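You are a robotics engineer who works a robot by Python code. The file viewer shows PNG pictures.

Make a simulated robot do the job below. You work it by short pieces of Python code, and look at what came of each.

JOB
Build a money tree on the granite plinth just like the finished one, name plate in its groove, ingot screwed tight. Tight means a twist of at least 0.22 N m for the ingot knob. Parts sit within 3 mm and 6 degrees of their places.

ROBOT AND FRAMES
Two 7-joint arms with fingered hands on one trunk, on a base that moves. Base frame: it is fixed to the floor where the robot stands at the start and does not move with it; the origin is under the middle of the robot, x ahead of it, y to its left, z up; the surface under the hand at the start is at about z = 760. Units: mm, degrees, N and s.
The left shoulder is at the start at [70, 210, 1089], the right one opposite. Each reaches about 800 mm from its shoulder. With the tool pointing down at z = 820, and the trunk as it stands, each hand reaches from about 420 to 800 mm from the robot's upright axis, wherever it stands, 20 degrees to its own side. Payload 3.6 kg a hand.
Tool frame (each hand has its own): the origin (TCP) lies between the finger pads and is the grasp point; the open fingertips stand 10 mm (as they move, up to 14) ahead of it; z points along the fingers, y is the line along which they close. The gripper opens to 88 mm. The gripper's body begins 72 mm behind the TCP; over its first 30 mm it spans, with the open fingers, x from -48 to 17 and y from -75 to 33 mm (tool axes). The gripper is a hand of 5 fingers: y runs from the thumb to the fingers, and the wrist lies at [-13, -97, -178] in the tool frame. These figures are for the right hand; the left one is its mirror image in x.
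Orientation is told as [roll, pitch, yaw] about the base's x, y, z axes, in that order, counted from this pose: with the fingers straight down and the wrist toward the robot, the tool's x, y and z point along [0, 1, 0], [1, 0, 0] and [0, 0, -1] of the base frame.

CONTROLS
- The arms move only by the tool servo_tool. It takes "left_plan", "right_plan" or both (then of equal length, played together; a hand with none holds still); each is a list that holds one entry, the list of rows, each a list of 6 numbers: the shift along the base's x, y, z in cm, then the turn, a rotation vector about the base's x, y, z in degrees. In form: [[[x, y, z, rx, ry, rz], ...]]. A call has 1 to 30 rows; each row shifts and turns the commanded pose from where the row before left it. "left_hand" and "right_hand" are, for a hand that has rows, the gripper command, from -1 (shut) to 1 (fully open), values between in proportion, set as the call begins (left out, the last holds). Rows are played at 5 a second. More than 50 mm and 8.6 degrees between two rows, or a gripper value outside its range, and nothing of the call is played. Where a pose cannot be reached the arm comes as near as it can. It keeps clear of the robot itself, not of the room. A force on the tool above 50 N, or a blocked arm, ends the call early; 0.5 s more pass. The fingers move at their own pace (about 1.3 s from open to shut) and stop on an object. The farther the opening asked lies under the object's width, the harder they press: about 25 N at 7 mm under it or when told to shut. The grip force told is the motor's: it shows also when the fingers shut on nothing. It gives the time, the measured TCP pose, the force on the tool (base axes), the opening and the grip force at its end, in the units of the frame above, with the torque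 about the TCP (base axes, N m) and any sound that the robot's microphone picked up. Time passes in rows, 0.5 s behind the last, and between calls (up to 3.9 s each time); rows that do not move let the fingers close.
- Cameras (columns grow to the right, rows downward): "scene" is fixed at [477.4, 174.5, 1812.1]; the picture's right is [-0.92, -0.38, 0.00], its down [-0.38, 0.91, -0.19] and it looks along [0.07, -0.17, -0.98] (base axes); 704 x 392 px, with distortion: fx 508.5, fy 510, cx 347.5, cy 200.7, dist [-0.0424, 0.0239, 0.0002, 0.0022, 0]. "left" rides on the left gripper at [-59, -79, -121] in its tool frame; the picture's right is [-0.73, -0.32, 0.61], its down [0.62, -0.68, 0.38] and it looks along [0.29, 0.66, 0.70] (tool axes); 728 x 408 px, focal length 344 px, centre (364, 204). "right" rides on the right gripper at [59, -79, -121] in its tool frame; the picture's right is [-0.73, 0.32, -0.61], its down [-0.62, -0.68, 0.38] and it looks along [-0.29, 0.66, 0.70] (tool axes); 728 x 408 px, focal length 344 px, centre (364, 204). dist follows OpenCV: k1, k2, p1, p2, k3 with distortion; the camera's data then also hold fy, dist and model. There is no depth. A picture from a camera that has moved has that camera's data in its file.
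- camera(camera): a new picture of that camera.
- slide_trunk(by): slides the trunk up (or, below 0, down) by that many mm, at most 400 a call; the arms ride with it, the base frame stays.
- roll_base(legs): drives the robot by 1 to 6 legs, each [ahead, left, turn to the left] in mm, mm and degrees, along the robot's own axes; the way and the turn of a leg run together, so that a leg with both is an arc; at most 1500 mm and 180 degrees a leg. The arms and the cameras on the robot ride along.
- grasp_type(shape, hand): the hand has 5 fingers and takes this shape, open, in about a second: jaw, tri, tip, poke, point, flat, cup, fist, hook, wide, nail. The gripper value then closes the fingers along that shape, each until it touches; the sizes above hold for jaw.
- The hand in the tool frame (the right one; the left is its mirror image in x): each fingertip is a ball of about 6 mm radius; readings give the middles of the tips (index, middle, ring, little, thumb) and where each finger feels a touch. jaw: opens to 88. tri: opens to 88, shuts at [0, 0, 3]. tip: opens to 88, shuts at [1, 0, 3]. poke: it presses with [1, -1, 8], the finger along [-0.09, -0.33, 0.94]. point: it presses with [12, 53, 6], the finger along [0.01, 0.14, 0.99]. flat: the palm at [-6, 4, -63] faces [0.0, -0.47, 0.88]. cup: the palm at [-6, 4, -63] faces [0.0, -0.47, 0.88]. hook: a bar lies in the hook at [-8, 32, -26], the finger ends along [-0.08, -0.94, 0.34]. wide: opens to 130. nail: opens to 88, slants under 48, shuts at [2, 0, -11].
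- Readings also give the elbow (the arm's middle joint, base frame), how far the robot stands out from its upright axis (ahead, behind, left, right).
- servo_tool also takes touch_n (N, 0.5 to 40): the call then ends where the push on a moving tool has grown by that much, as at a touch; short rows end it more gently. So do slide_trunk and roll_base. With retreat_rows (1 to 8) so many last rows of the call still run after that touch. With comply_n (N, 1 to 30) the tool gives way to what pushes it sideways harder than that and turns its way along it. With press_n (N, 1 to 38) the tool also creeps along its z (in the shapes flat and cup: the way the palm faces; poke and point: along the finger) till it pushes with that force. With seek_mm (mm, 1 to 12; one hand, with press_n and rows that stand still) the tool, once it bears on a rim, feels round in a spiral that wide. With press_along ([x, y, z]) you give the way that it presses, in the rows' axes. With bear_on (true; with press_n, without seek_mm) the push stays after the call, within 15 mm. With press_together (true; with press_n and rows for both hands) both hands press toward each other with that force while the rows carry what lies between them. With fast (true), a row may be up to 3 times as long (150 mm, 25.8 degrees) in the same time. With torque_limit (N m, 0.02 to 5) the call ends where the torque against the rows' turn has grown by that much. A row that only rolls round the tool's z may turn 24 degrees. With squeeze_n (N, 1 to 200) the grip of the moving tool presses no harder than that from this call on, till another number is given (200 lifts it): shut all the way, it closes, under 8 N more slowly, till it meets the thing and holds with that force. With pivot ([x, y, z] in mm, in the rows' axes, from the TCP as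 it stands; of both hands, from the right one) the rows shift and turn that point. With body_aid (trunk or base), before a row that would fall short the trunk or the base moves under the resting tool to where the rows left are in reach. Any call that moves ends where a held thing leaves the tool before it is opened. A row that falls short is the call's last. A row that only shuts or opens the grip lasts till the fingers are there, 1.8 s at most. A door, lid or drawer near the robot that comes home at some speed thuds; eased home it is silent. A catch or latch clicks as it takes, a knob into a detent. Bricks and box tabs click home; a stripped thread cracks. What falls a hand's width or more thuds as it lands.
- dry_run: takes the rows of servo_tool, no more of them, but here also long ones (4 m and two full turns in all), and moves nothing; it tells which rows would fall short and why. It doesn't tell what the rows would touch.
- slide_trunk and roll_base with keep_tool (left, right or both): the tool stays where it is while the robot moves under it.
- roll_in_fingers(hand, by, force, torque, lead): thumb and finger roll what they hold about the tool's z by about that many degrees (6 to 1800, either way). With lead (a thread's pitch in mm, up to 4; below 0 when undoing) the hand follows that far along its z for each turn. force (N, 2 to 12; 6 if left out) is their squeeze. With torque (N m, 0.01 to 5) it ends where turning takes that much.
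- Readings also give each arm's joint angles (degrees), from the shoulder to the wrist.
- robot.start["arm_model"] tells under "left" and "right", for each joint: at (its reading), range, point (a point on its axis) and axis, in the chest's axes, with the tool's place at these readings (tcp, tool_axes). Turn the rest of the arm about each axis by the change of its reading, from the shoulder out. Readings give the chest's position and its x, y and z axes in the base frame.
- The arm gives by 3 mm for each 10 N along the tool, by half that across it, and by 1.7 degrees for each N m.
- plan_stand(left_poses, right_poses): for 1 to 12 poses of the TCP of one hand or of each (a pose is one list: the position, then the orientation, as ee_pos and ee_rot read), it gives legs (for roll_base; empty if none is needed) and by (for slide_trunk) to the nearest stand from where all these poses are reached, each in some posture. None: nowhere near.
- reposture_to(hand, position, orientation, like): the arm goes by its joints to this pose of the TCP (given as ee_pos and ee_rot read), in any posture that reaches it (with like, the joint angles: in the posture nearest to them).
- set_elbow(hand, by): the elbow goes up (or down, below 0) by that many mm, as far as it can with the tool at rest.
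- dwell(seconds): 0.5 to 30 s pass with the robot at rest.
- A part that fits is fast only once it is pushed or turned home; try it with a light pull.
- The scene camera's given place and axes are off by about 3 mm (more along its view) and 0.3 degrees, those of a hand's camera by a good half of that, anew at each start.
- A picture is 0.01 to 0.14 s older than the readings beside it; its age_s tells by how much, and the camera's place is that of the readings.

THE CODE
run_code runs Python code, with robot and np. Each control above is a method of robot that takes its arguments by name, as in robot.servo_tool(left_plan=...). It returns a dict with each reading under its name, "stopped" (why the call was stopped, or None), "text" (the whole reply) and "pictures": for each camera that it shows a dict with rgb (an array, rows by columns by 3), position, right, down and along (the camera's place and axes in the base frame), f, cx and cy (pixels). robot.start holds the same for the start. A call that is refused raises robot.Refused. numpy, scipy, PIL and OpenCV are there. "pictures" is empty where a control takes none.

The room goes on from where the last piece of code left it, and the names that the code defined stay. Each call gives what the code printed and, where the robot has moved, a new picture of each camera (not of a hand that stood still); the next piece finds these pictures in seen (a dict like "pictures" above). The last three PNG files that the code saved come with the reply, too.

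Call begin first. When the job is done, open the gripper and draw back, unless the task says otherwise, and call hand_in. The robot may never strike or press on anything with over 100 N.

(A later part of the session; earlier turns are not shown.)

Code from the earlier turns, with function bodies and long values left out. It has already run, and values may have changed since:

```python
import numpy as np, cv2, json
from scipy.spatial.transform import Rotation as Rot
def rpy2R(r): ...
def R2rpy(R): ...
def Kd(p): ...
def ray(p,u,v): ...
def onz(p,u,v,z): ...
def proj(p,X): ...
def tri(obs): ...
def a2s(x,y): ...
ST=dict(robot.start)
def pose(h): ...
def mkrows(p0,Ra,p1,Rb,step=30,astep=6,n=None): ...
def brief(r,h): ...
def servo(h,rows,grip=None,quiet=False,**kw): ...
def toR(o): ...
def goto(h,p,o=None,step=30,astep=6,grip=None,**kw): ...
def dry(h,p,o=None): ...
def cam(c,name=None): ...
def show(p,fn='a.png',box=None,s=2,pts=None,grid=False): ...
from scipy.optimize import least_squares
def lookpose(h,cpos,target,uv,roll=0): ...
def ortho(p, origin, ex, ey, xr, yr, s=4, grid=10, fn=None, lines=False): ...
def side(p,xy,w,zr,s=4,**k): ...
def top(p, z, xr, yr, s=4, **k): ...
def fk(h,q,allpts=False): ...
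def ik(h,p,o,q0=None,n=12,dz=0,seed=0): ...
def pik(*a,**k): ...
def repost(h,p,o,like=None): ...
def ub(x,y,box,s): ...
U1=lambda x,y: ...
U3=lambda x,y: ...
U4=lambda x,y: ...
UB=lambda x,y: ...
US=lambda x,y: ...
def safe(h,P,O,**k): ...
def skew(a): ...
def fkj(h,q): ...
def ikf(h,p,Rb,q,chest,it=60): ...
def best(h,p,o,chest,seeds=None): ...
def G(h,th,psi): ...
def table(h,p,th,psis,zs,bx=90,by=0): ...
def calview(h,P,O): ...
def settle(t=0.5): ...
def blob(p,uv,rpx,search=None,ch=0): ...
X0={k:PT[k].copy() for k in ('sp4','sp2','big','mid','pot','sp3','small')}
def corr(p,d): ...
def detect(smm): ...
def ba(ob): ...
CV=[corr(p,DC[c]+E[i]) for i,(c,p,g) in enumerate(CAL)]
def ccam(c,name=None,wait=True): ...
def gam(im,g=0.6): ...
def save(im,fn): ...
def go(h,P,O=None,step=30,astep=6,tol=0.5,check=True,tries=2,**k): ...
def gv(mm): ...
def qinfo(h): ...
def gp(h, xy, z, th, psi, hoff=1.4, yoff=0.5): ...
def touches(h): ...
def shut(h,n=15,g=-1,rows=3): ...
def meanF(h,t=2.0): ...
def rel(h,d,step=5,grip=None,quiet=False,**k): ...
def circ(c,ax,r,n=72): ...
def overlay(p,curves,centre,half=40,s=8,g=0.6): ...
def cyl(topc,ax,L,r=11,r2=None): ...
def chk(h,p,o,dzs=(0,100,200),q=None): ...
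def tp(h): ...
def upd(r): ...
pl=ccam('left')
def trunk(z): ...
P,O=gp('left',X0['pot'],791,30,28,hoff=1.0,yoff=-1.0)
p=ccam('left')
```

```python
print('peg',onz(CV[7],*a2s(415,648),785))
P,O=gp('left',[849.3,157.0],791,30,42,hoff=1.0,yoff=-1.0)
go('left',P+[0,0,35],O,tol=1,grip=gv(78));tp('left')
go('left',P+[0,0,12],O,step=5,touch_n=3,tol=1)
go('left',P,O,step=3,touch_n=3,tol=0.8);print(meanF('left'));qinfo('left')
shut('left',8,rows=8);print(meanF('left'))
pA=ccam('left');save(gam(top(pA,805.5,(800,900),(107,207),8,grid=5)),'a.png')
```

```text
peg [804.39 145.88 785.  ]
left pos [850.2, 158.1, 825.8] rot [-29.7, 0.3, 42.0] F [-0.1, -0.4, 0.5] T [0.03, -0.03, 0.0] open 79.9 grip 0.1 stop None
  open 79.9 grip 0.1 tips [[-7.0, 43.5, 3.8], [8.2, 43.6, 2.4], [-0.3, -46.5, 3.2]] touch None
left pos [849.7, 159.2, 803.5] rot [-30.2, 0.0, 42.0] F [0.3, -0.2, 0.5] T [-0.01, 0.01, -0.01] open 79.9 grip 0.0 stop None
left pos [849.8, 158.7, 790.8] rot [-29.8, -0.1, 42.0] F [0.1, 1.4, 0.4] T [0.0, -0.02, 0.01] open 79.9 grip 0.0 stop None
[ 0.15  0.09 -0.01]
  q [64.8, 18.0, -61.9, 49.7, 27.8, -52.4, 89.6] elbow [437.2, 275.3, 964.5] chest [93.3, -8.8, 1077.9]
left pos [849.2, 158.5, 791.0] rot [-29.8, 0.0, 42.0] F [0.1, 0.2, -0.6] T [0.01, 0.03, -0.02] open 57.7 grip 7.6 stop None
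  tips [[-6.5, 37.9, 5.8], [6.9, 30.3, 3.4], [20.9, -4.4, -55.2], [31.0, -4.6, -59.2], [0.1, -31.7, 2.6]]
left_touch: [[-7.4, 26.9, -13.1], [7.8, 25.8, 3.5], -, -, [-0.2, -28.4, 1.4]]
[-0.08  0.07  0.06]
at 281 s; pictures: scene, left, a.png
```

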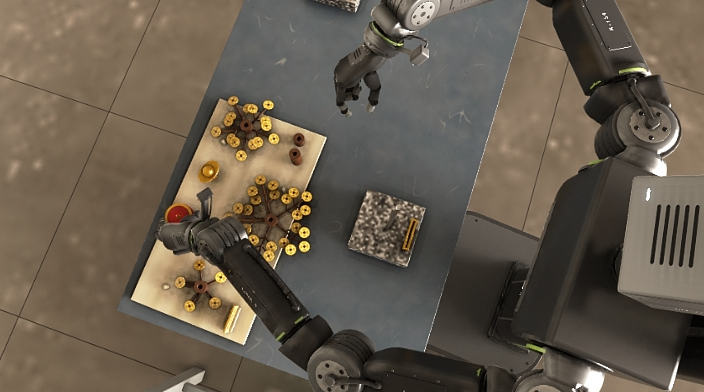

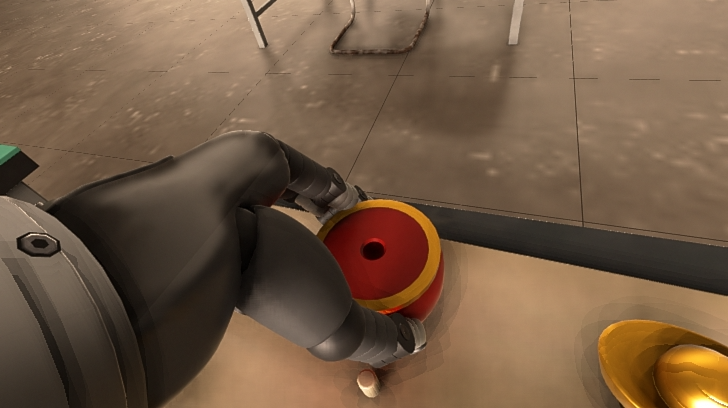

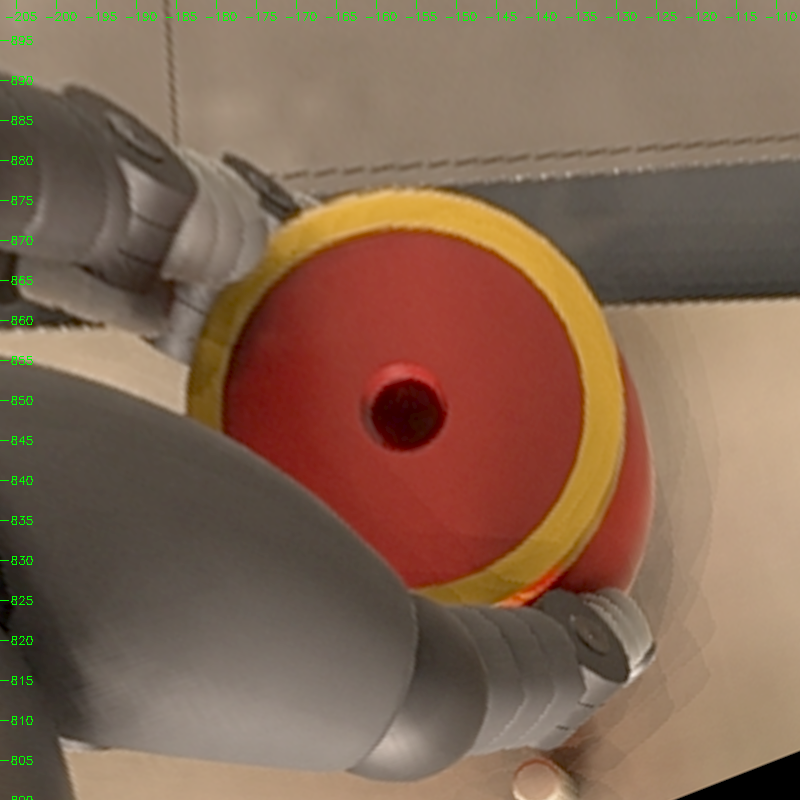

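```python
pA=ccam('left');T0=pose('left')
rel('left',[0,0,8],2);print(meanF('left'));tp('left')
settle(4);tp('left')
rel('left',[0,0,17],3);print(meanF('left'));tp('left')
pB=ccam('left')
save(np.hstack([gam(show(q_,'c.png',(300,180,470,370),4)) for q_ in (pA,pB)]),'a.png')
```

```text
left pos [849.6, 158.5, 798.7] rot [-29.8, 0.0, 42.0] F [-0.2, 0.8, -1.8] T [0.01, -0.04, 0.0] open 57.8 grip 8.5 stop None
[-0.05 -0.03 -1.67]
  open 57.9 grip 8.8 tips [[-7.0, 37.8, 5.9], [7.3, 30.1, 2.5], [-0.5, -32.3, 3.0]] touch [None, [7.1, 25.8, 3.9], None, None, [0.2, -28.1, 2.1]]
  open 57.9 grip 7.8 tips [[-7.0, 37.8, 5.9], [7.1, 30.1, 4.8], [-0.5, -32.3, 3.0]] touch [None, [6.8, 26.6, 4.8], None, None, [0.3, -28.1, 1.4]]
left pos [848.3, 160.3, 816.8] rot [-29.8, -0.1, 42.0] F [-0.2, 0.6, -1.8] T [0.02, 0.0, -0.02] open 57.9 grip 7.8 stop None
[ 0.07  0.04 -1.72]
  open 57.9 grip 7.7 tips [[-7.0, 37.8, 5.9], [7.1, 30.1, 4.8], [-0.5, -32.3, 3.0]] touch [None, [7.3, 26.6, 4.3], None, None, [-0.1, -27.9, 2.1]]
at 293 s; pictures: scene, left, c.png, a.png
```

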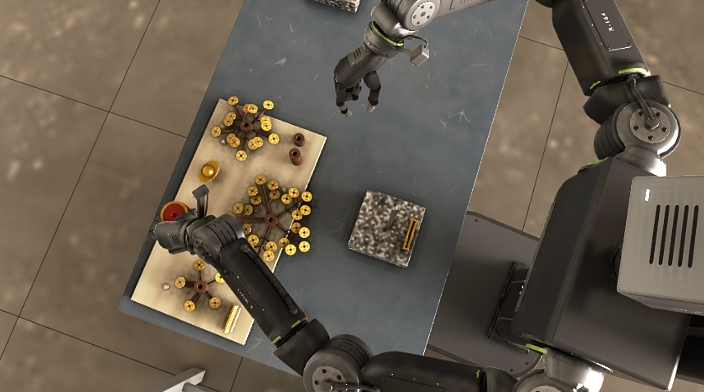

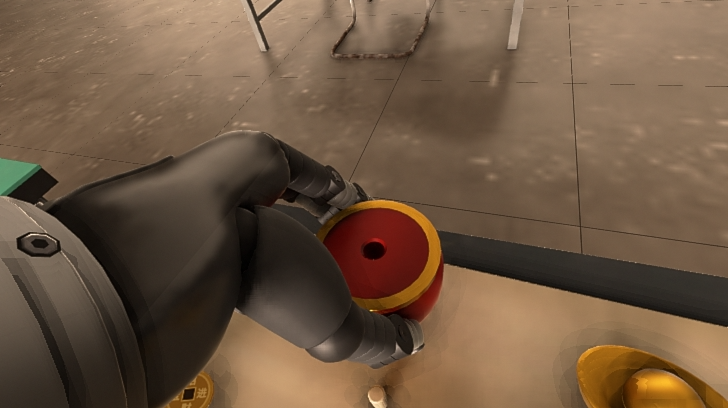

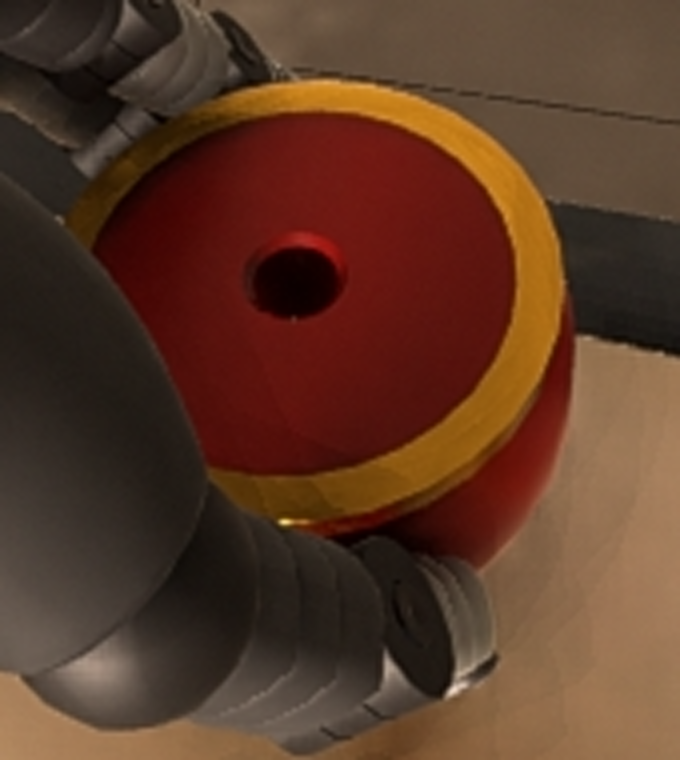

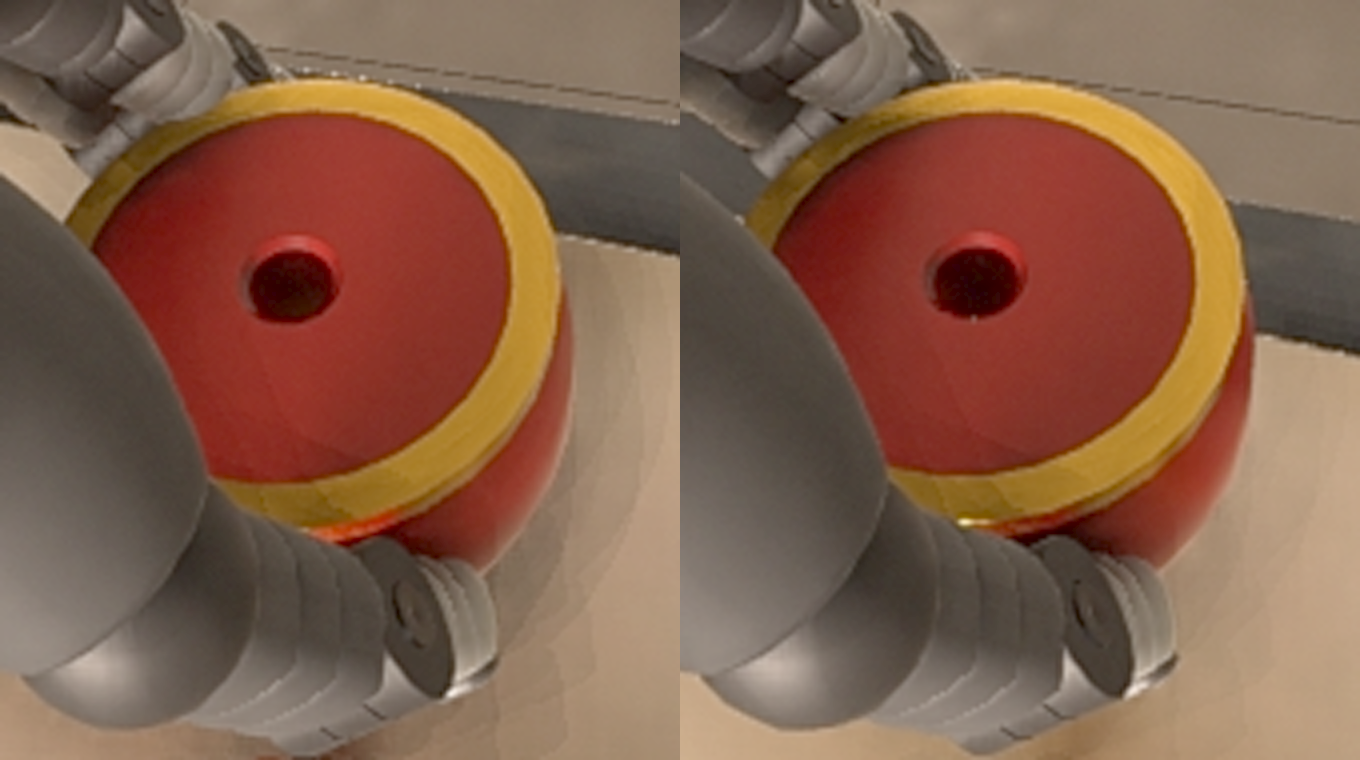

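```python
def creep(h,z_end,xy,fmax=1.5,F0=None,dz=2.0,gain=0.6,verbose=True,t=0.6,flat=3.0):
    # step down, holding xy; stop when the upward push exceeds fmax
    F0=meanF(h,1.5) if F0 is None else F0
    for i in range(60):
        p0,_=pose(h)
        if p0[2]<=z_end+0.3: return 'end'
        d=np.r_[np.clip((np.array(xy)-p0[:2])*gain,-1,1),-min(dz,p0[2]-z_end+0.2)]
        rel(h,d,10,quiet=True);F=meanF(h,t)-F0
        if verbose: print('   ',ST[h+'_ee_pos'],F.round(1))
        if F[2]>fmax: return 'touch'
        if np.hypot(*F[:2])>flat: return 'side'
go('left',[849.3,158.5,810],G('left',30,42),step=3,tol=0.6)
print(creep('left',790,[849.3,158.5],fmax=2.2));tp('left')
```

```text
left pos [847.9, 159.6, 810.5] rot [-30.1, 0.0, 41.9] F [0.1, 0.1, -1.9] T [0.0, 0.02, -0.01] open 60.3 grip 7.5 stop None
    [849.0, 159.3, 808.4] [ 0.2 -0.   0.2]
    [850.5, 158.9, 806.5] [ 0.3 -0.1  0.2]
    [849.3, 158.7, 803.6] [ 0.3 -0.  -0. ]
    [850.6, 159.2, 801.9] [ 0.7 -0.2  0.1]
    [847.9, 158.1, 800.3] [-0.3  0.3  0.3]
    [849.2, 157.5, 796.7] [ 0.3 -0.2  0.1]
    [849.2, 158.1, 795.8] [0.4 0.1 0.6]
    [849.4, 158.7, 791.7] [ 0.5 -0.2 -0.1]
    [847.9, 158.5, 791.5] [0.3 0.1 0.7]
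    [848.9, 158.9, 791.6] [-0.   0.3  3. ]
touch
  open 59.0 grip 7.8 tips [[-6.6, 39.2, 4.5], [6.8, 30.4, 3.7], [-0.8, -32.2, 3.3]] touch [None, [6.8, 25.9, 4.1], None, None, [0.1, -28.2, 2.9]]
at 310 s; pictures: scene, left
```

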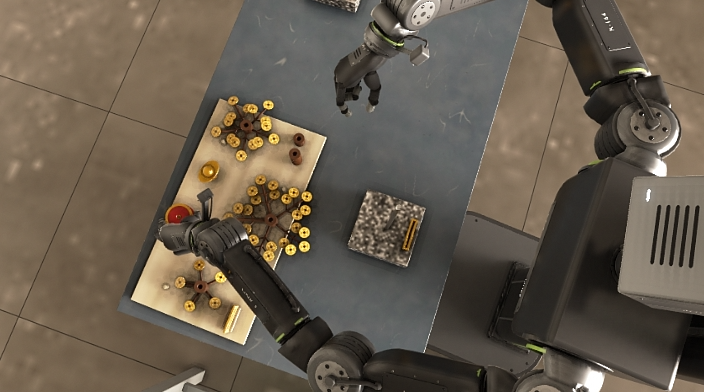

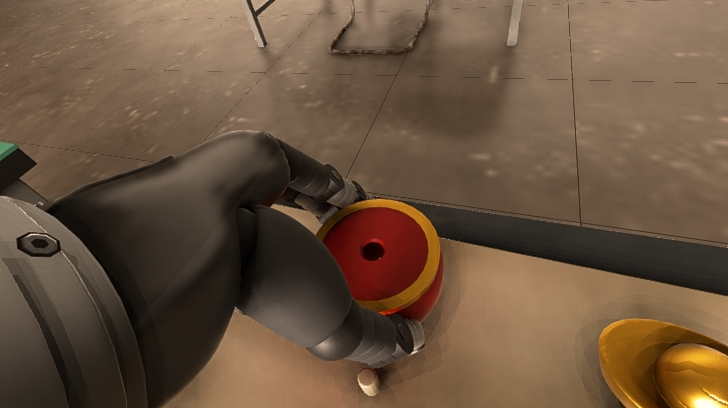

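```python
servo('left',[[0]*6]*6,grip=gv(72));tp('left')
P,O=gp('left',[849.3,157.0],798,30,42,hoff=0.5,yoff=-1.0)
go('left',P,O,step=3,tol=0.8)
shut('left',10,rows=8);print(meanF('left'));tp('left')
pA=ccam('left');T0=pose('left')
rel('left',[0,0,8],2);print(meanF('left'));tp('left')
settle(6);tp('left');pB=ccam('left')
save(np.hstack([gam(show(q_,'c.png',(300,180,470,370),4)) for q_ in (pA,pB)]),'a.png')
```

```text
left pos [849.1, 158.9, 790.9] rot [-30.1, -0.1, 42.0] F [0.5, 0.2, 0.4] T [-0.02, 0.01, 0.02] open 75.4 grip 0.0 stop None
  open 75.4 grip 0.0 tips [[-7.1, 40.6, 5.3], [7.1, 42.1, 2.3], [0.1, -42.7, 2.7]] touch None
left pos [848.9, 158.2, 798.8] rot [-30.0, -0.1, 42.0] F [-0.8, 0.0, 0.0] T [0.02, 0.01, -0.01] open 75.4 grip 0.0 stop None
left pos [848.9, 158.1, 798.8] rot [-30.0, -0.1, 42.0] F [0.0, -1.3, -0.1] T [0.04, -0.04, -0.01] open 55.8 grip 10.1 stop None
  tips [[-7.7, 36.8, 4.4], [8.2, 30.9, 2.7], [20.3, -4.0, -54.7], [30.4, -4.6, -59.1], [0.0, -30.0, 2.7]]
left_touch: [-, [6.6, 27.5, 4.6], -, -, [0.6, -26.1, 1.7]]
[ 0.03 -0.56  0.22]
  open 56.5 grip 9.8 tips [[-7.7, 36.8, 4.4], [8.2, 30.9, 2.7], [1.0, -29.6, 3.4]] touch [None, [6.9, 28.0, 4.6], None, None, [1.4, -25.3, 2.1]]
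left pos [849.9, 157.5, 807.6] rot [-30.0, 0.0, 42.0] F [1.8, 0.2, -1.3] T [0.0, 0.02, 0.02] open 56.1 grip 9.9 stop None
[-0.08  0.07 -1.88]
  open 56.6 grip 10.1 tips [[-7.7, 36.8, 4.4], [8.1, 31.2, 3.8], [0.9, -30.1, 3.3]] touch [None, [6.9, 28.0, 3.6], None, None, [0.0, -25.8, 2.8]]
  open 55.7 grip 10.1 tips [[-7.7, 36.8, 4.4], [8.1, 31.2, 3.8], [1.4, -30.2, 3.4]] touch [None, [6.7, 28.5, 3.7], None, None, [0.0, -25.9, 2.0]]
at 332 s; pictures: scene, left, c.png, a.png
```

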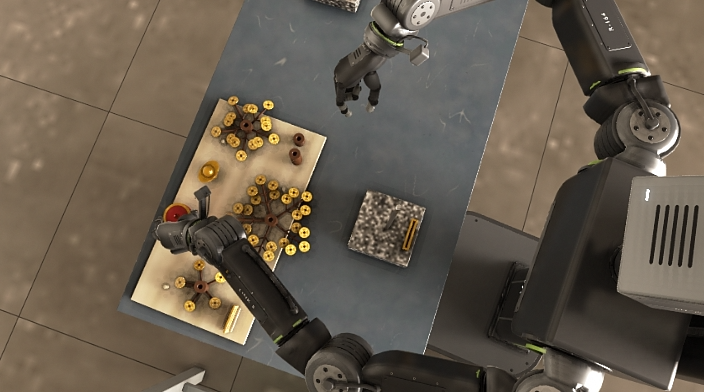

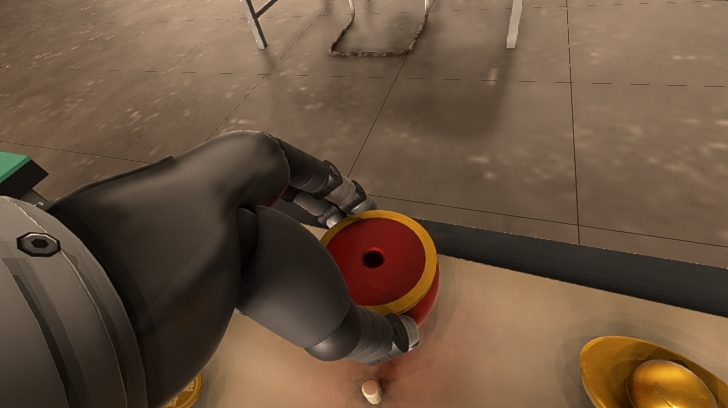

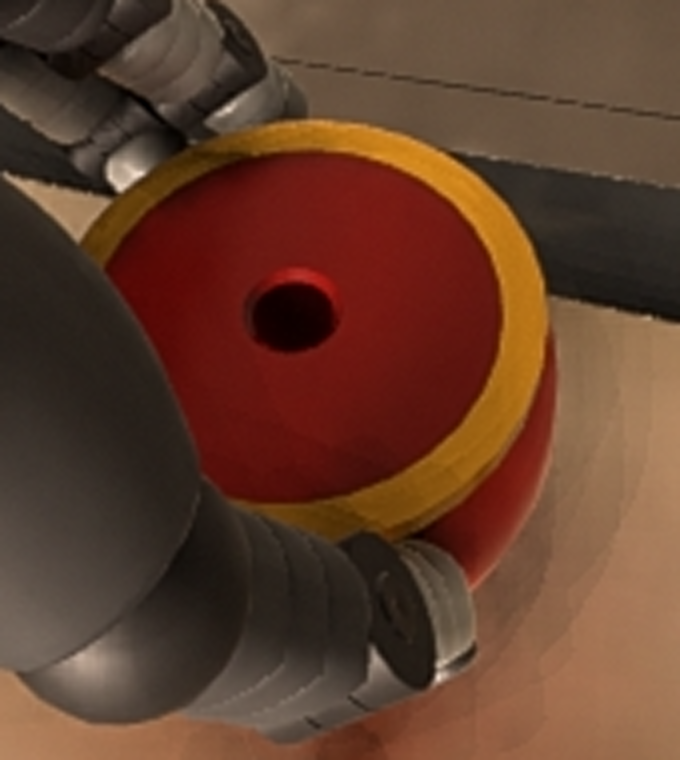

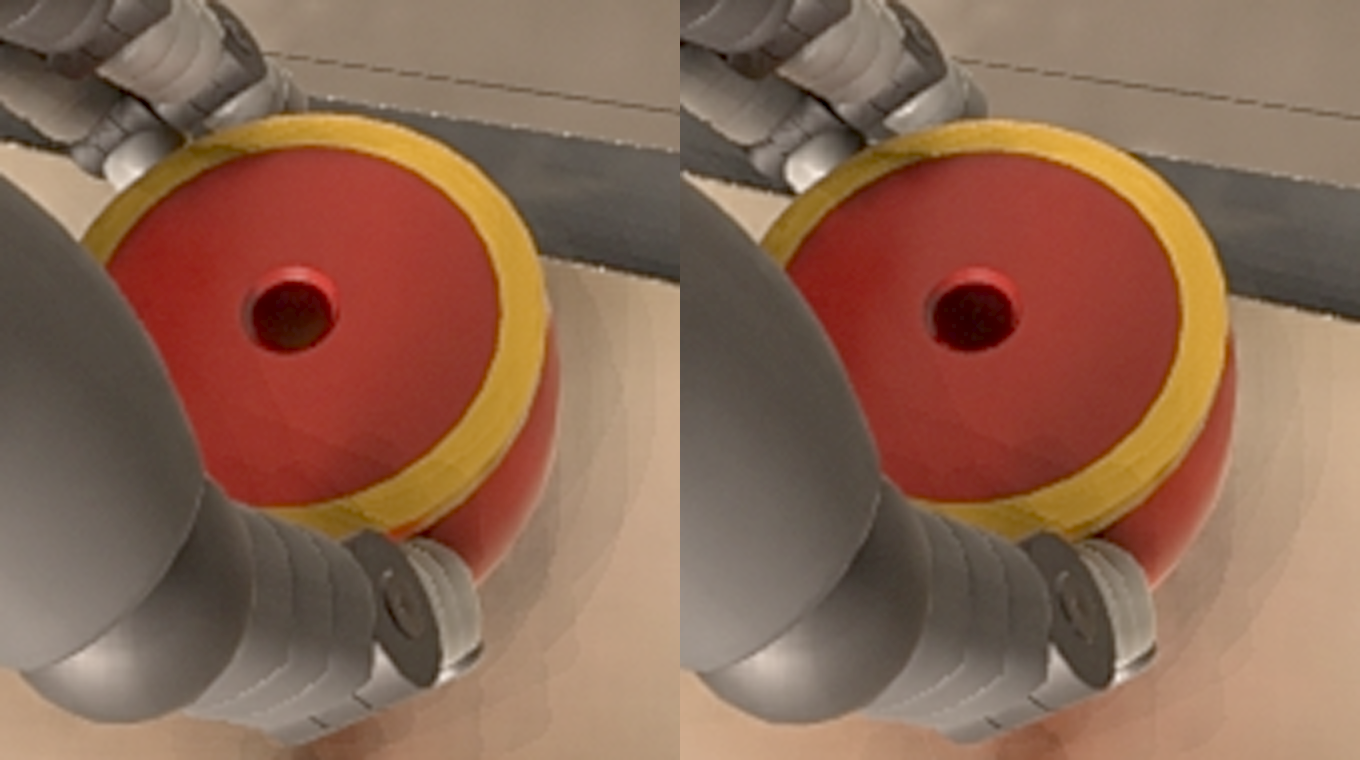

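```python
print(creep('left',797.5,[848.9,158.1],fmax=1.8,verbose=False),ST['left_ee_pos'])
for w in (70,66,62.5,59.3):
    servo('left',[[0]*6]*8,grip=gv(w),quiet=True);tp('left')
```

```text
touch [848.4, 157.5, 798.6]
  open 70.9 grip 0.1 tips [[-7.1, 40.3, 2.5], [8.0, 41.4, 3.4], [-0.2, -41.4, 3.4]] touch None
  open 68.2 grip 0.0 tips [[-7.4, 38.9, 3.7], [6.8, 38.7, 3.0], [-0.5, -40.4, 2.9]] touch None
  open 63.8 grip 0.1 tips [[-7.5, 36.6, 2.3], [7.1, 36.8, 3.4], [0.6, -37.9, 3.3]] touch None
  open 60.7 grip 0.1 tips [[-7.0, 34.6, 3.0], [6.5, 36.1, 2.6], [-0.4, -37.1, 3.3]] touch None
at 348 s; pictures: scene, left
```

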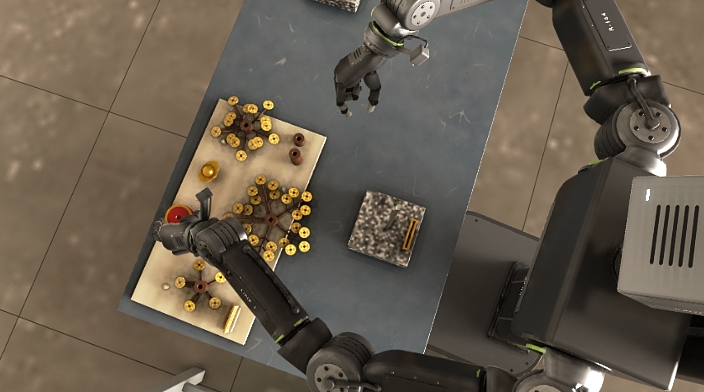

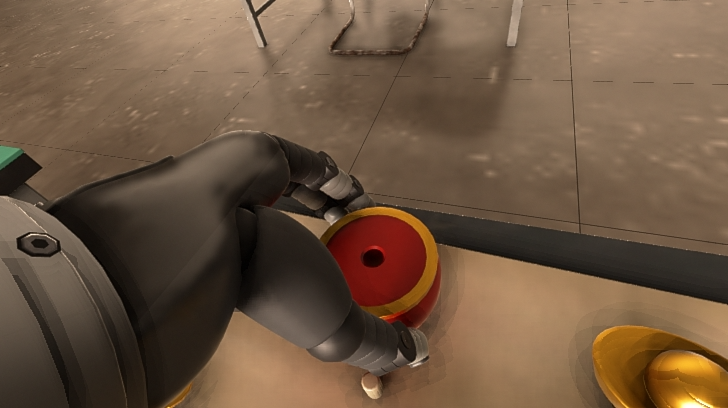

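```python
for w in (56,52.5):
    servo('left',[[0]*6]*8,grip=gv(w),quiet=True);tp('left')
shut('left',10,rows=8);print(meanF('left'));tp('left')
pA=ccam('left');T0=pose('left')
rel('left',[0,0,8],2);print(meanF('left'));tp('left')
settle(6);tp('left');pB=ccam('left')
save(np.hstack([gam(show(q_,'c.png',(300,180,470,370),4)) for q_ in (pA,pB)]),'a.png')
```

```text
open 57.5 grip 0.1 tips [[-6.5, 34.9, 3.5], [6.5, 33.7, 3.1], [-0.5, -35.5, 2.5]] touch None
  open 52.3 grip 0.6 tips [[-6.2, 31.5, 4.5], [6.7, 31.3, 2.7], [0.1, -33.4, 3.1]] touch [[-6.8, 27.1, 2.9], [7.5, 25.3, 4.2], None, None, [-0.4, -28.1, 1.6]]
left pos [848.6, 159.6, 797.2] rot [-29.9, 0.0, 42.0] F [0.5, -0.8, 0.3] T [0.03, -0.02, -0.02] open 48.6 grip 10.4 stop None
  tips [[-7.0, 29.6, 3.2], [7.3, 30.3, 3.1], [20.7, -3.9, -55.0], [30.6, -3.3, -58.4], [0.4, -30.8, 3.1]]
left_touch: [[-6.1, 26.7, 3.1], [7.0, 26.2, 4.3], -, -, [0.0, -27.0, 2.4]]
[ 0.09 -0.16  0.08]
  open 48.6 grip 10.1 tips [[-7.0, 29.6, 3.2], [7.3, 30.3, 3.1], [0.4, -30.8, 3.1]] touch [[-5.8, 26.5, 3.5], [7.2, 26.2, 3.7], None, None, [-0.1, -27.3, 1.8]]
left pos [850.0, 158.8, 805.2] rot [-29.9, 0.1, 42.0] F [0.1, -1.0, -1.5] T [0.01, 0.03, -0.01] open 48.5 grip 9.9 stop None
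[-0.12 -0.02 -1.91]
  open 48.5 grip 9.9 tips [[-7.0, 29.6, 3.2], [7.3, 30.3, 3.1], [0.2, -32.5, 3.8]] touch [[-5.9, 26.2, 3.3], [6.9, 25.9, 3.2], None, None, [-0.4, -27.3, 1.8]]
  open 48.4 grip 10.2 tips [[-8.4, 29.3, 3.6], [7.8, 29.9, 3.4], [-0.8, -32.7, 3.1]] touch [[-5.5, 25.8, 2.0], [8.0, 25.7, 2.6], None, None, [0.5, -27.8, 2.4]]
at 368 s; pictures: scene, left, c.png, a.png
```

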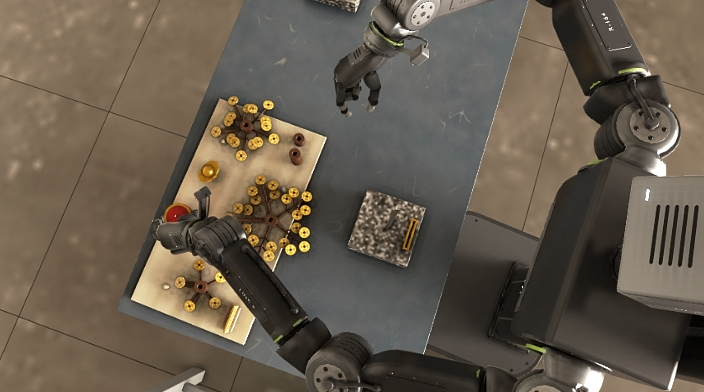

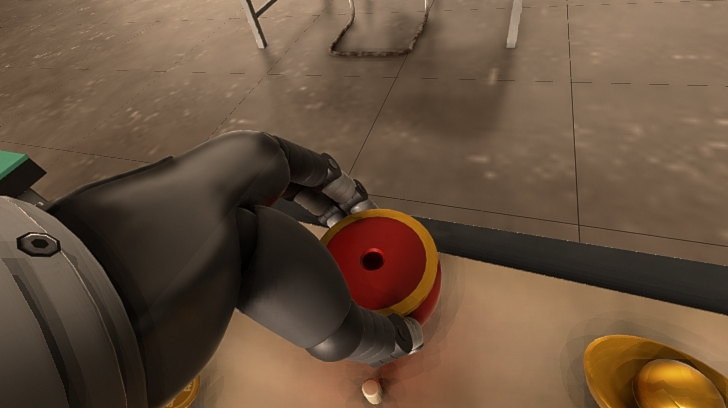

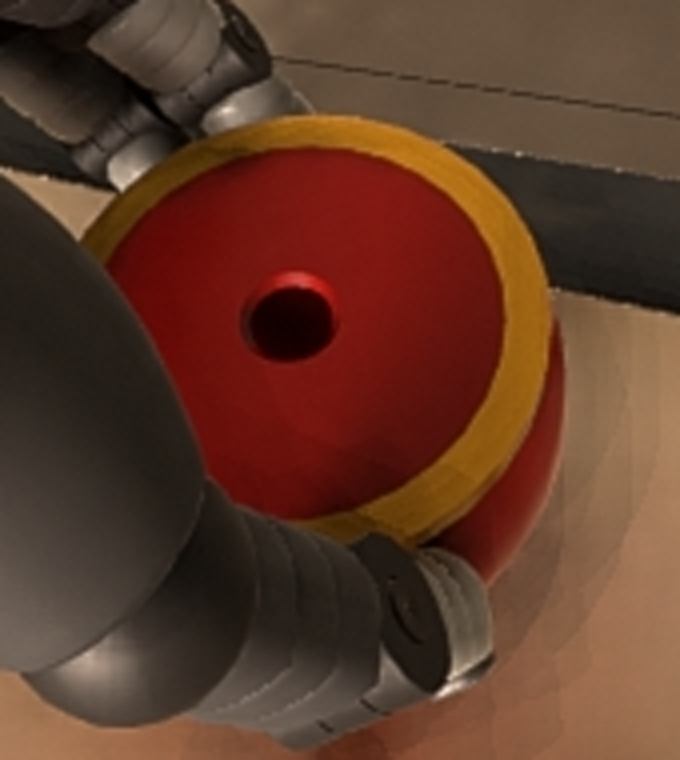

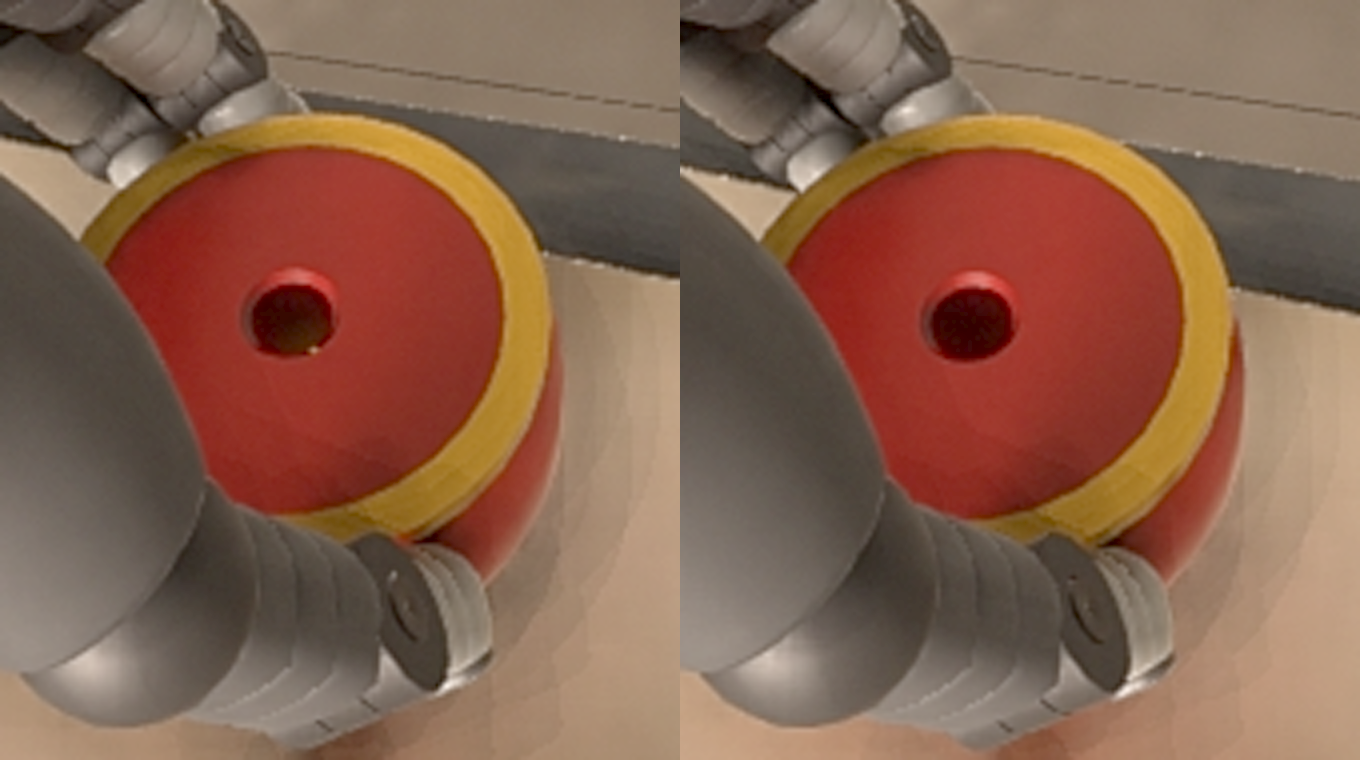

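```python
def inhand(h,X):
    p0,Ra=pose(h);return Ra.T@(np.array(X)-p0)
go('left',[849,159,835],G('left',30,42),step=6,tol=3)
go('left',[760,180,850],G('left',30,15),step=15,astep=4,tol=4);tp('left')
go('left',[600,170,850],G('left',30,-30),step=15,astep=4,tol=4);tp('left');qinfo('left')
for ps in (-35,-50,-60):
    chk('left',[456,11,1075],G('left',30,ps),(100,170,240))
```

```text
left pos [848.3, 156.6, 834.0] rot [-30.0, 0.0, 42.1] F [-0.1, -0.6, -2.2] T [0.0, 0.01, -0.01] open 48.9 grip 9.9 stop None
left pos [761.8, 180.6, 852.9] rot [-29.9, 0.0, 15.1] F [-0.2, 0.3, -1.6] T [0.0, -0.01, -0.02] open 48.0 grip 10.3 stop None
  open 48.0 grip 10.3 tips [[-8.2, 29.5, 2.8], [6.7, 29.0, 2.7], [-0.1, -32.0, 3.0]] touch [[-5.5, 26.8, 2.4], [7.3, 26.8, 2.7], None, None, [-1.0, -28.6, 2.8]]
left pos [599.6, 170.5, 849.5] rot [-30.3, 0.1, -30.3] F [-0.1, -0.4, -1.8] T [0.01, 0.0, -0.01] open 47.8 grip 9.5 stop None
  open 47.8 grip 9.5 tips [[-8.2, 29.5, 2.8], [6.7, 29.0, 2.7], [-1.1, -32.0, 2.6]] touch [[-6.1, 25.9, 2.7], [7.3, 26.1, 2.7], None, None, [-0.7, -28.4, 1.8]]
  q [53.8, 59.3, -56.9, 101.3, 97.7, -54.1, 9.0] elbow [311.4, 455.1, 983.4] chest [92.7, -7.8, 1077.8]
left
     [ 456   11 1075]
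     [-30   0 -35]
     dz100: m9 [ 91  53 -81 135  85 -52  61] ez1186
     dz170: m8 [ 75  53 -80 136  71 -50  60] ez1200
     dz240: m12 [ 58  52 -76 132  60 -49  55] ez1213
left
     [ 456   11 1075]
     [-30   0 -50]
     dz100: m17 [ 87  51 -77 127 101 -53  35] ez1173
     dz170: m16 [ 74  51 -78 128  90 -50  33] ez1196
     dz240: m19 [ 61  50 -76 125  81 -48  28] ez1217
left
     [ 456   11 1075]
     [-30   0 -60]
     dz100: m22 [ 86  48 -76 122 110 -57  20] ez1169
     dz170: m22 [ 75  48 -77 122 101 -54  17] ez1195
     dz240: m25 [ 63  47 -77 119  93 -51  12] ez1220
at 377 s; pictures: scene, left
```

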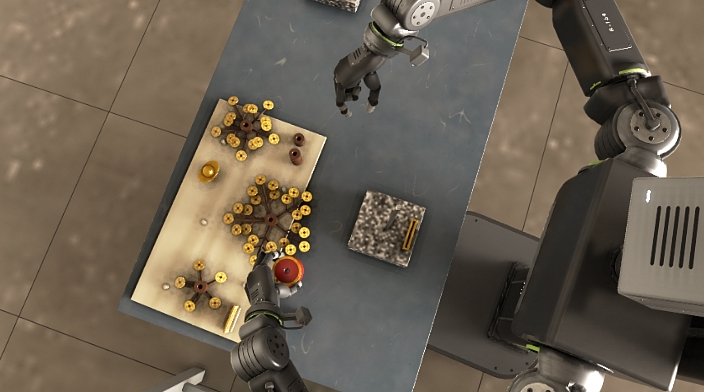

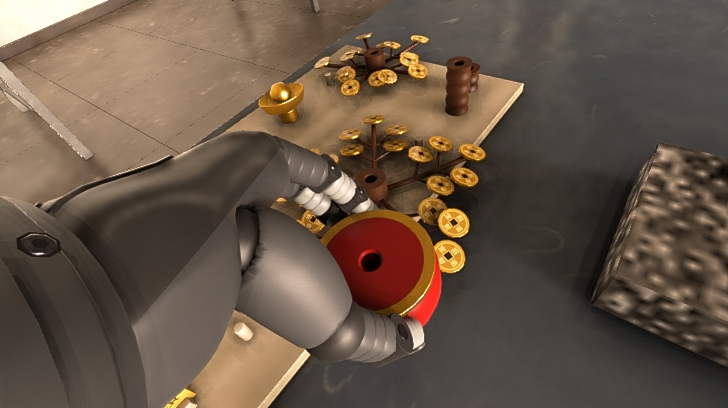

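```python
pC=ccam('left')
save(np.hstack([gam(show(q_,'c.png',(300,180,470,370),4)) for q_ in (pB,pC)]),'a.png')
from scipy.ndimage import map_coordinates
def edge_fit(p,c0,ax0,rings,score,iters=4,rng=4.0,prior=(3,3,3,.08,.08),verbose=True):
    # rings: list of (radius, height along axis, sign, angular mask fn or None); score: image whose radial gradient marks the edge
    x=np.zeros(5);ax0=np.array(ax0,float)
    def pts(x,r,hh): 
        a=ax0+[x[3],x[4],0];a/=np.linalg.norm(a);return circ(np.array(c0)+x[:3]+a*hh,a,r,90)
    for it in range(iters):
        obs=[]
        for r,hh,sg,sc in rings:
            uv=proj(p,pts(x,r,hh));uo=proj(p,pts(x,r+.3,hh));n=uo-uv;tg=np.roll(uv,-1,0)-np.roll(uv,1,0);nn=np.c_[tg[:,1],-tg[:,0]];nn/=np.linalg.norm(nn,axis=1)[:,None];nn*=np.sign((nn*n).sum(1))[:,None]
            t=np.arange(-rng,rng+.01,.25);Q=uv[:,None]+t[None,:,None]*nn[:,None];V=map_coordinates(score[sc],[Q[...,1],Q[...,0]],order=3,mode='nearest');Gd=sg*np.gradient(V,axis=1)
            j=Gd.argmax(1);st=Gd.max(1);ok=(st>0.4*np.percentile(st,80))&(j>0)&(j<len(t)-1)
            obs.append((r,hh,ok,uv+t[j][:,None]*nn,nn))
        def f(x): return np.r_[np.concatenate([((proj(p,pts(x,r,hh))-e)*nn).sum(1)[ok] for r,hh,ok,e,nn in obs])/.3,x/np.array(prior)]
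        s=least_squares(f,x,loss='cauchy');x=s.x;rng=max(1.5,rng*.6)
    a=ax0+[x[3],x[4],0];a/=np.linalg.norm(a)
    if verbose: print('   fit',np.array(c0)+x[:3],'tilt xy deg',np.degrees(a[:2]),'n',[int(o[2].sum()) for o in obs],'med',np.median(np.abs(s.fun[:-5]))*.3)
    return np.array(c0)+x[:3],a
def potfit(p,c0):
    im=p['rgb'].astype('f4');sc={'g':im[...,1]/(im[...,0]+15)}
    return edge_fit(p,c0,[0,0,1],[(22.4,0,1,'g')],sc)
c_,a_=potfit(pA,[849.2,157,805.5]);print(T0[1].T@(c_-T0[0]))
p0,Ra=pose('left');c_,a_=potfit(pC,p0+Ra@(T0[1].T@(c_-T0[0])));print(inhand('left',c_))
save(overlay(pC,[circ(c_,a_,22.4),circ(c_,a_,27.2),circ(c_,a_,5.5)],c_,80,5),'b.png')
```

```text
fit [847.22 155.97 808.01] tilt xy deg [-0.1  -0.05] n [65] med 0.009252518254196637
[-6.92 -3.45 -8.49]
   fit [596.95 170.04 858.83] tilt xy deg [2.02 3.43] n [63] med 0.024183242539486925
[-6.27 -2.02 -7.13]
at 378 s; pictures: scene, c.png, a.png, b.png
```

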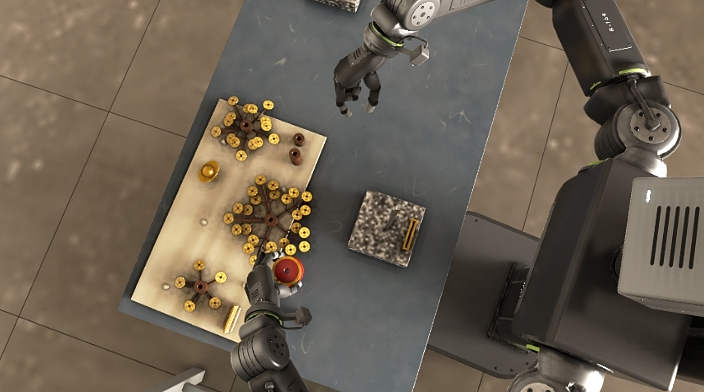

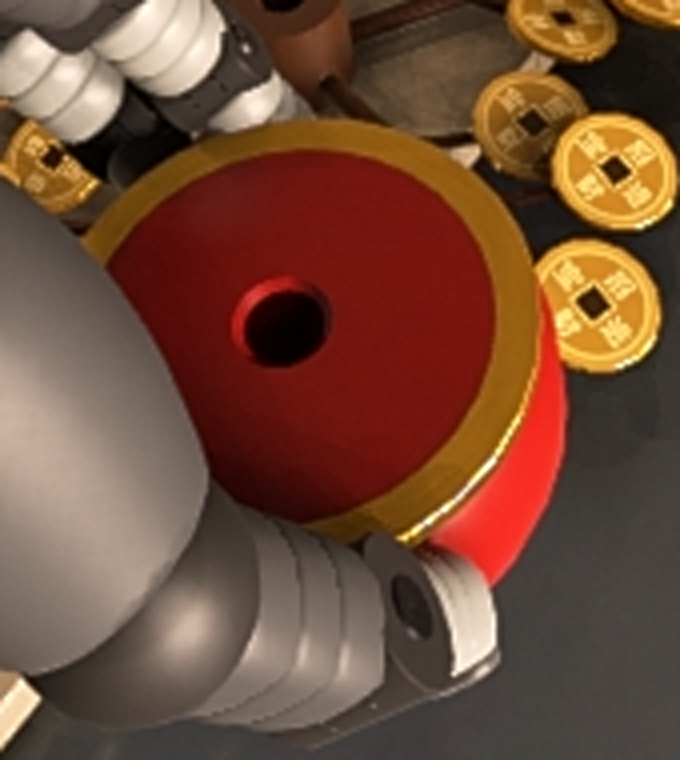

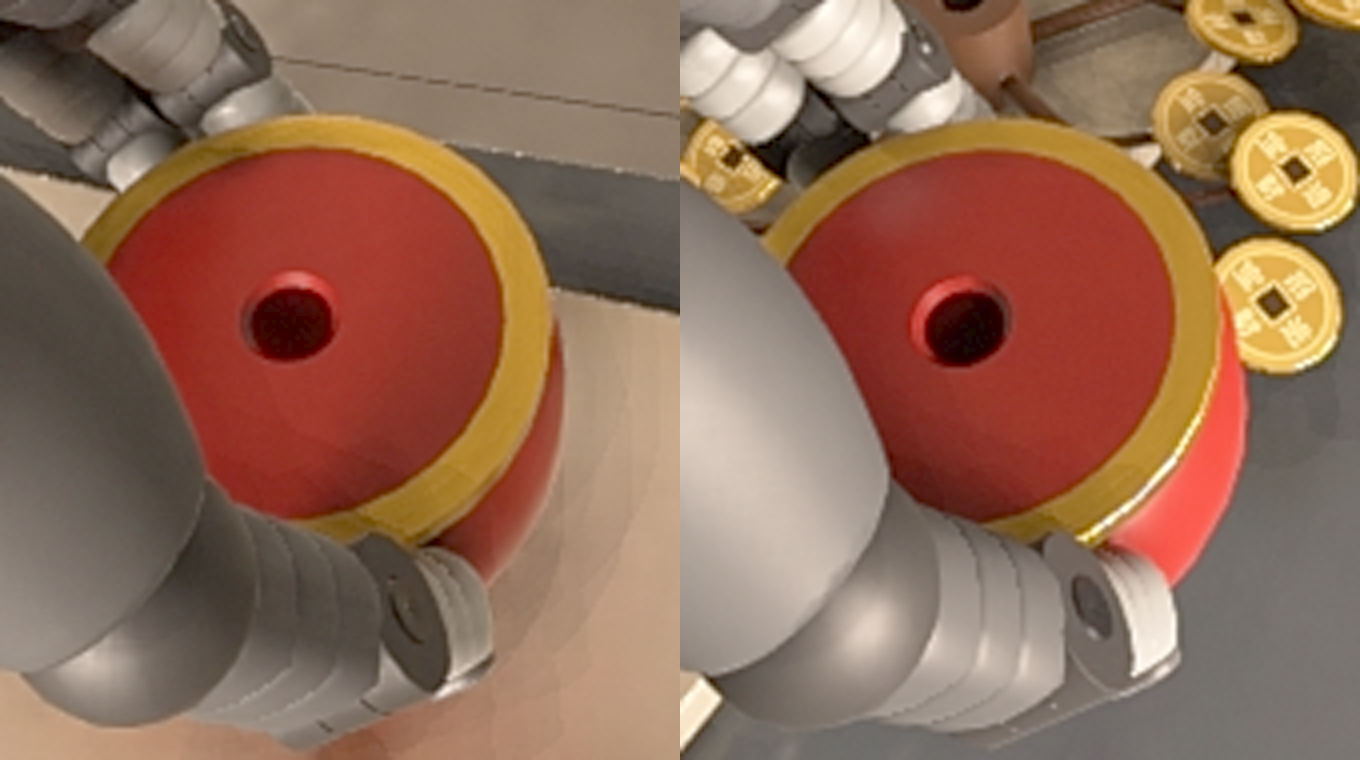

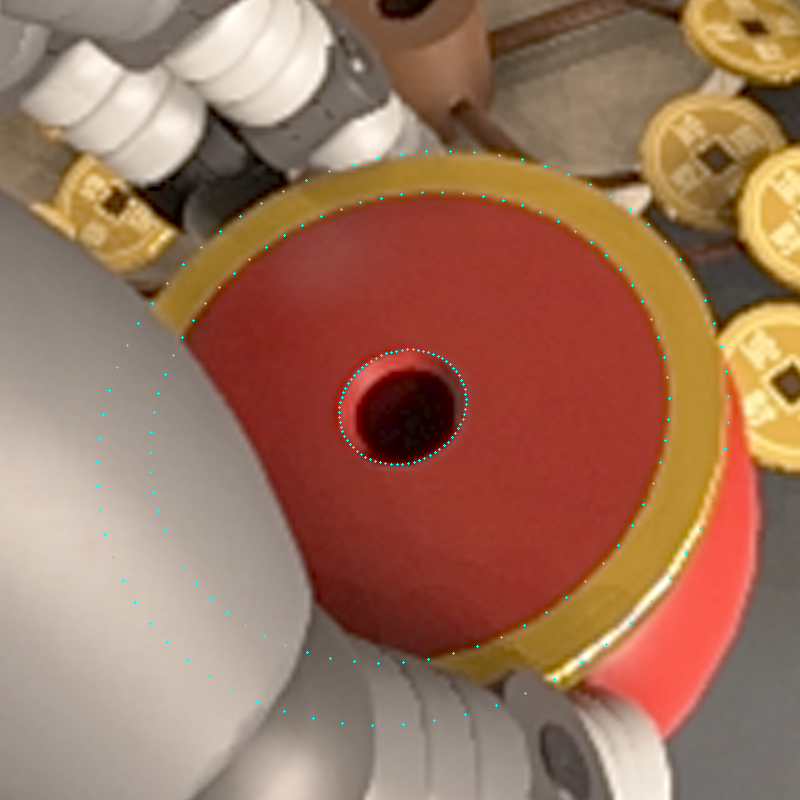

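```python
def potfit(p,c0,a0=[0,0,1],verbose=True):
    im=p['rgb'].astype('f4');sc={'g':im[...,1]/(im[...,0]+15)}
    return edge_fit(p,c0,a0,[(22.85,0,1,'g')],sc,verbose=verbose)
c_,a_=potfit(pA,[849.2,157,805.5])
IH=dict(c=np.array([-5.5,-1.5,-6.]),a=Ra.T@np.array([.03,.06,1]))
def potnow():
    p=ccam('left');p0,Ra=pose('left');c_,a_=potfit(p,p0+Ra@IH['c'],Ra@IH['a'],False);IH['c']=Ra.T@(c_-p0);IH['a']=Ra.T@a_
    print('t',ST['clock'],'top',c_,'tilt',np.degrees(a_[:2]),'in hand',IH['c'],np.degrees(np.arctan2([-IH['a'][0],IH['a'][1]],-IH['a'][2])),'open',ST['left_opening']);return c_,a_,p
potnow()
go('left',[520,150,812],G('left',30,-45),step=10,astep=3,tol=4);potnow()
for i in range(3): settle(4);potnow()
tp('left')
```

```text
fit [848.57 156.91 805.44] tilt xy deg [-0.11 -0.1 ] n [66] med 0.006089230287579311
t 378.5 top [598.14 169.2  856.52] tilt [2.15 3.3 ] in hand [-5.22 -0.57 -5.08] [26.36  0.1 ] open 47.8
left pos [518.0, 148.1, 811.9] rot [-30.2, -0.1, -44.6] F [-0.5, -0.2, -1.5] T [-0.02, 0.03, 0.03] open 47.7 grip 9.3 stop None
t 381.9 top [518.24 146.65 817.21] tilt [4.33 4.18] in hand [-3.36  1.13 -4.19] [24.17  0.27] open 47.7
t 386.4 top [518.27 146.45 816.59] tilt [3.24 3.97] in hand [-3.21  1.36 -3.55] [25.09 -0.42] open 48.6
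t 390.9 top [518.34 146.54 816.77] tilt [3.37 3.69] in hand [-3.2   1.34 -3.77] [25.2  -0.11] open 47.7
t 395.4 top [518.54 146.92 816.66] tilt [3.62 4.95] in hand [-2.79  1.22 -3.87] [24.13 -0.87] open 47.1
  open 47.1 grip 10.3 tips [[-8.9, 29.2, 4.1], [6.7, 29.0, 2.7], [0.0, -31.3, 2.9]] touch [[-5.6, 26.1, 3.4], [6.0, 25.9, 2.7], None, None, [0.8, -26.9, 2.4]]
at 395 s; pictures: scene, left
```

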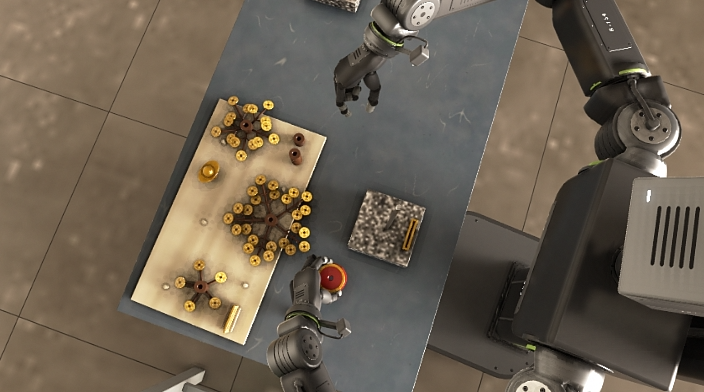

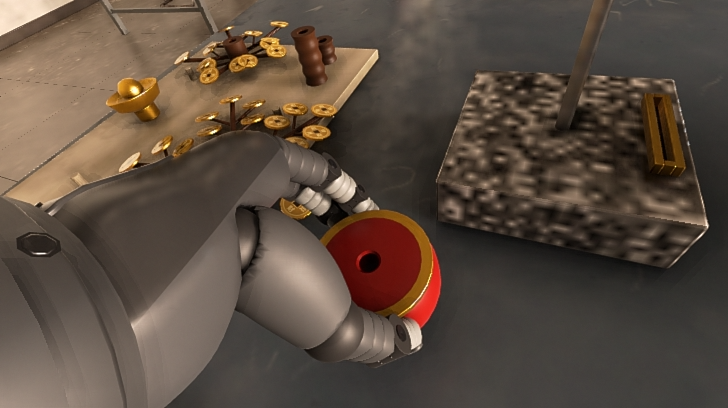

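```python
c_,a_,p=potnow();p0,Ra=pose('left')
Rn=Rot.from_rotvec(np.cross(a_,[0,0,1])).as_matrix()@Ra
go('left',[520,150,p0[2]-14],Rn,step=5,tol=3);potnow()
print(creep('left',780,[520,150],fmax=1.6,verbose=False),ST['left_ee_pos'])
servo('left',[[0]*6]*6,grip=gv(74),quiet=True);c_,a_,p=potnow();POT=c_.copy()
rel('left',[0,0,40],10);settle()
upd(robot.grasp_type(shape='tip',hand='left'))
servo('left',[[0]*6]*10,grip=gv(68),quiet=True);tp('left')
```

```text
t 395.9 top [518.27 147.04 817.31] tilt [4.15 4.64] in hand [-3.22  0.95 -4.39] [23.97 -0.22] open 47.1
left pos [519.3, 149.6, 797.1] rot [-23.8, 0.1, -44.6] F [-0.8, 0.5, -2.4] T [0.01, -0.01, 0.02] open 47.1 grip 9.8 stop None
t 398.0 top [518.93 149.77 802.81] tilt [0.35 0.14] in hand [-2.43 -0.39 -5.16] [23.45  0.06] open 47.4
touch [520.4, 150.2, 787.2]
t 408.8 top [518.85 149.29 795.2 ] tilt [-0.09  0.37] in hand [-4.46 -0.68 -6.34] [23.6  -0.46] open 74.5
left pos [520.0, 148.5, 826.7] rot [-23.7, 0.1, -44.7] F [-0.5, 0.4, -1.0] T [0.03, -0.02, -0.01] open 74.5 grip 0.1 stop None
  open 67.0 grip 0.0 tips [[-0.7, 40.3, 2.9], [8.1, -2.7, -40.3], [-0.1, -40.0, 3.0]] touch None
at 415 s; pictures: scene, left
```

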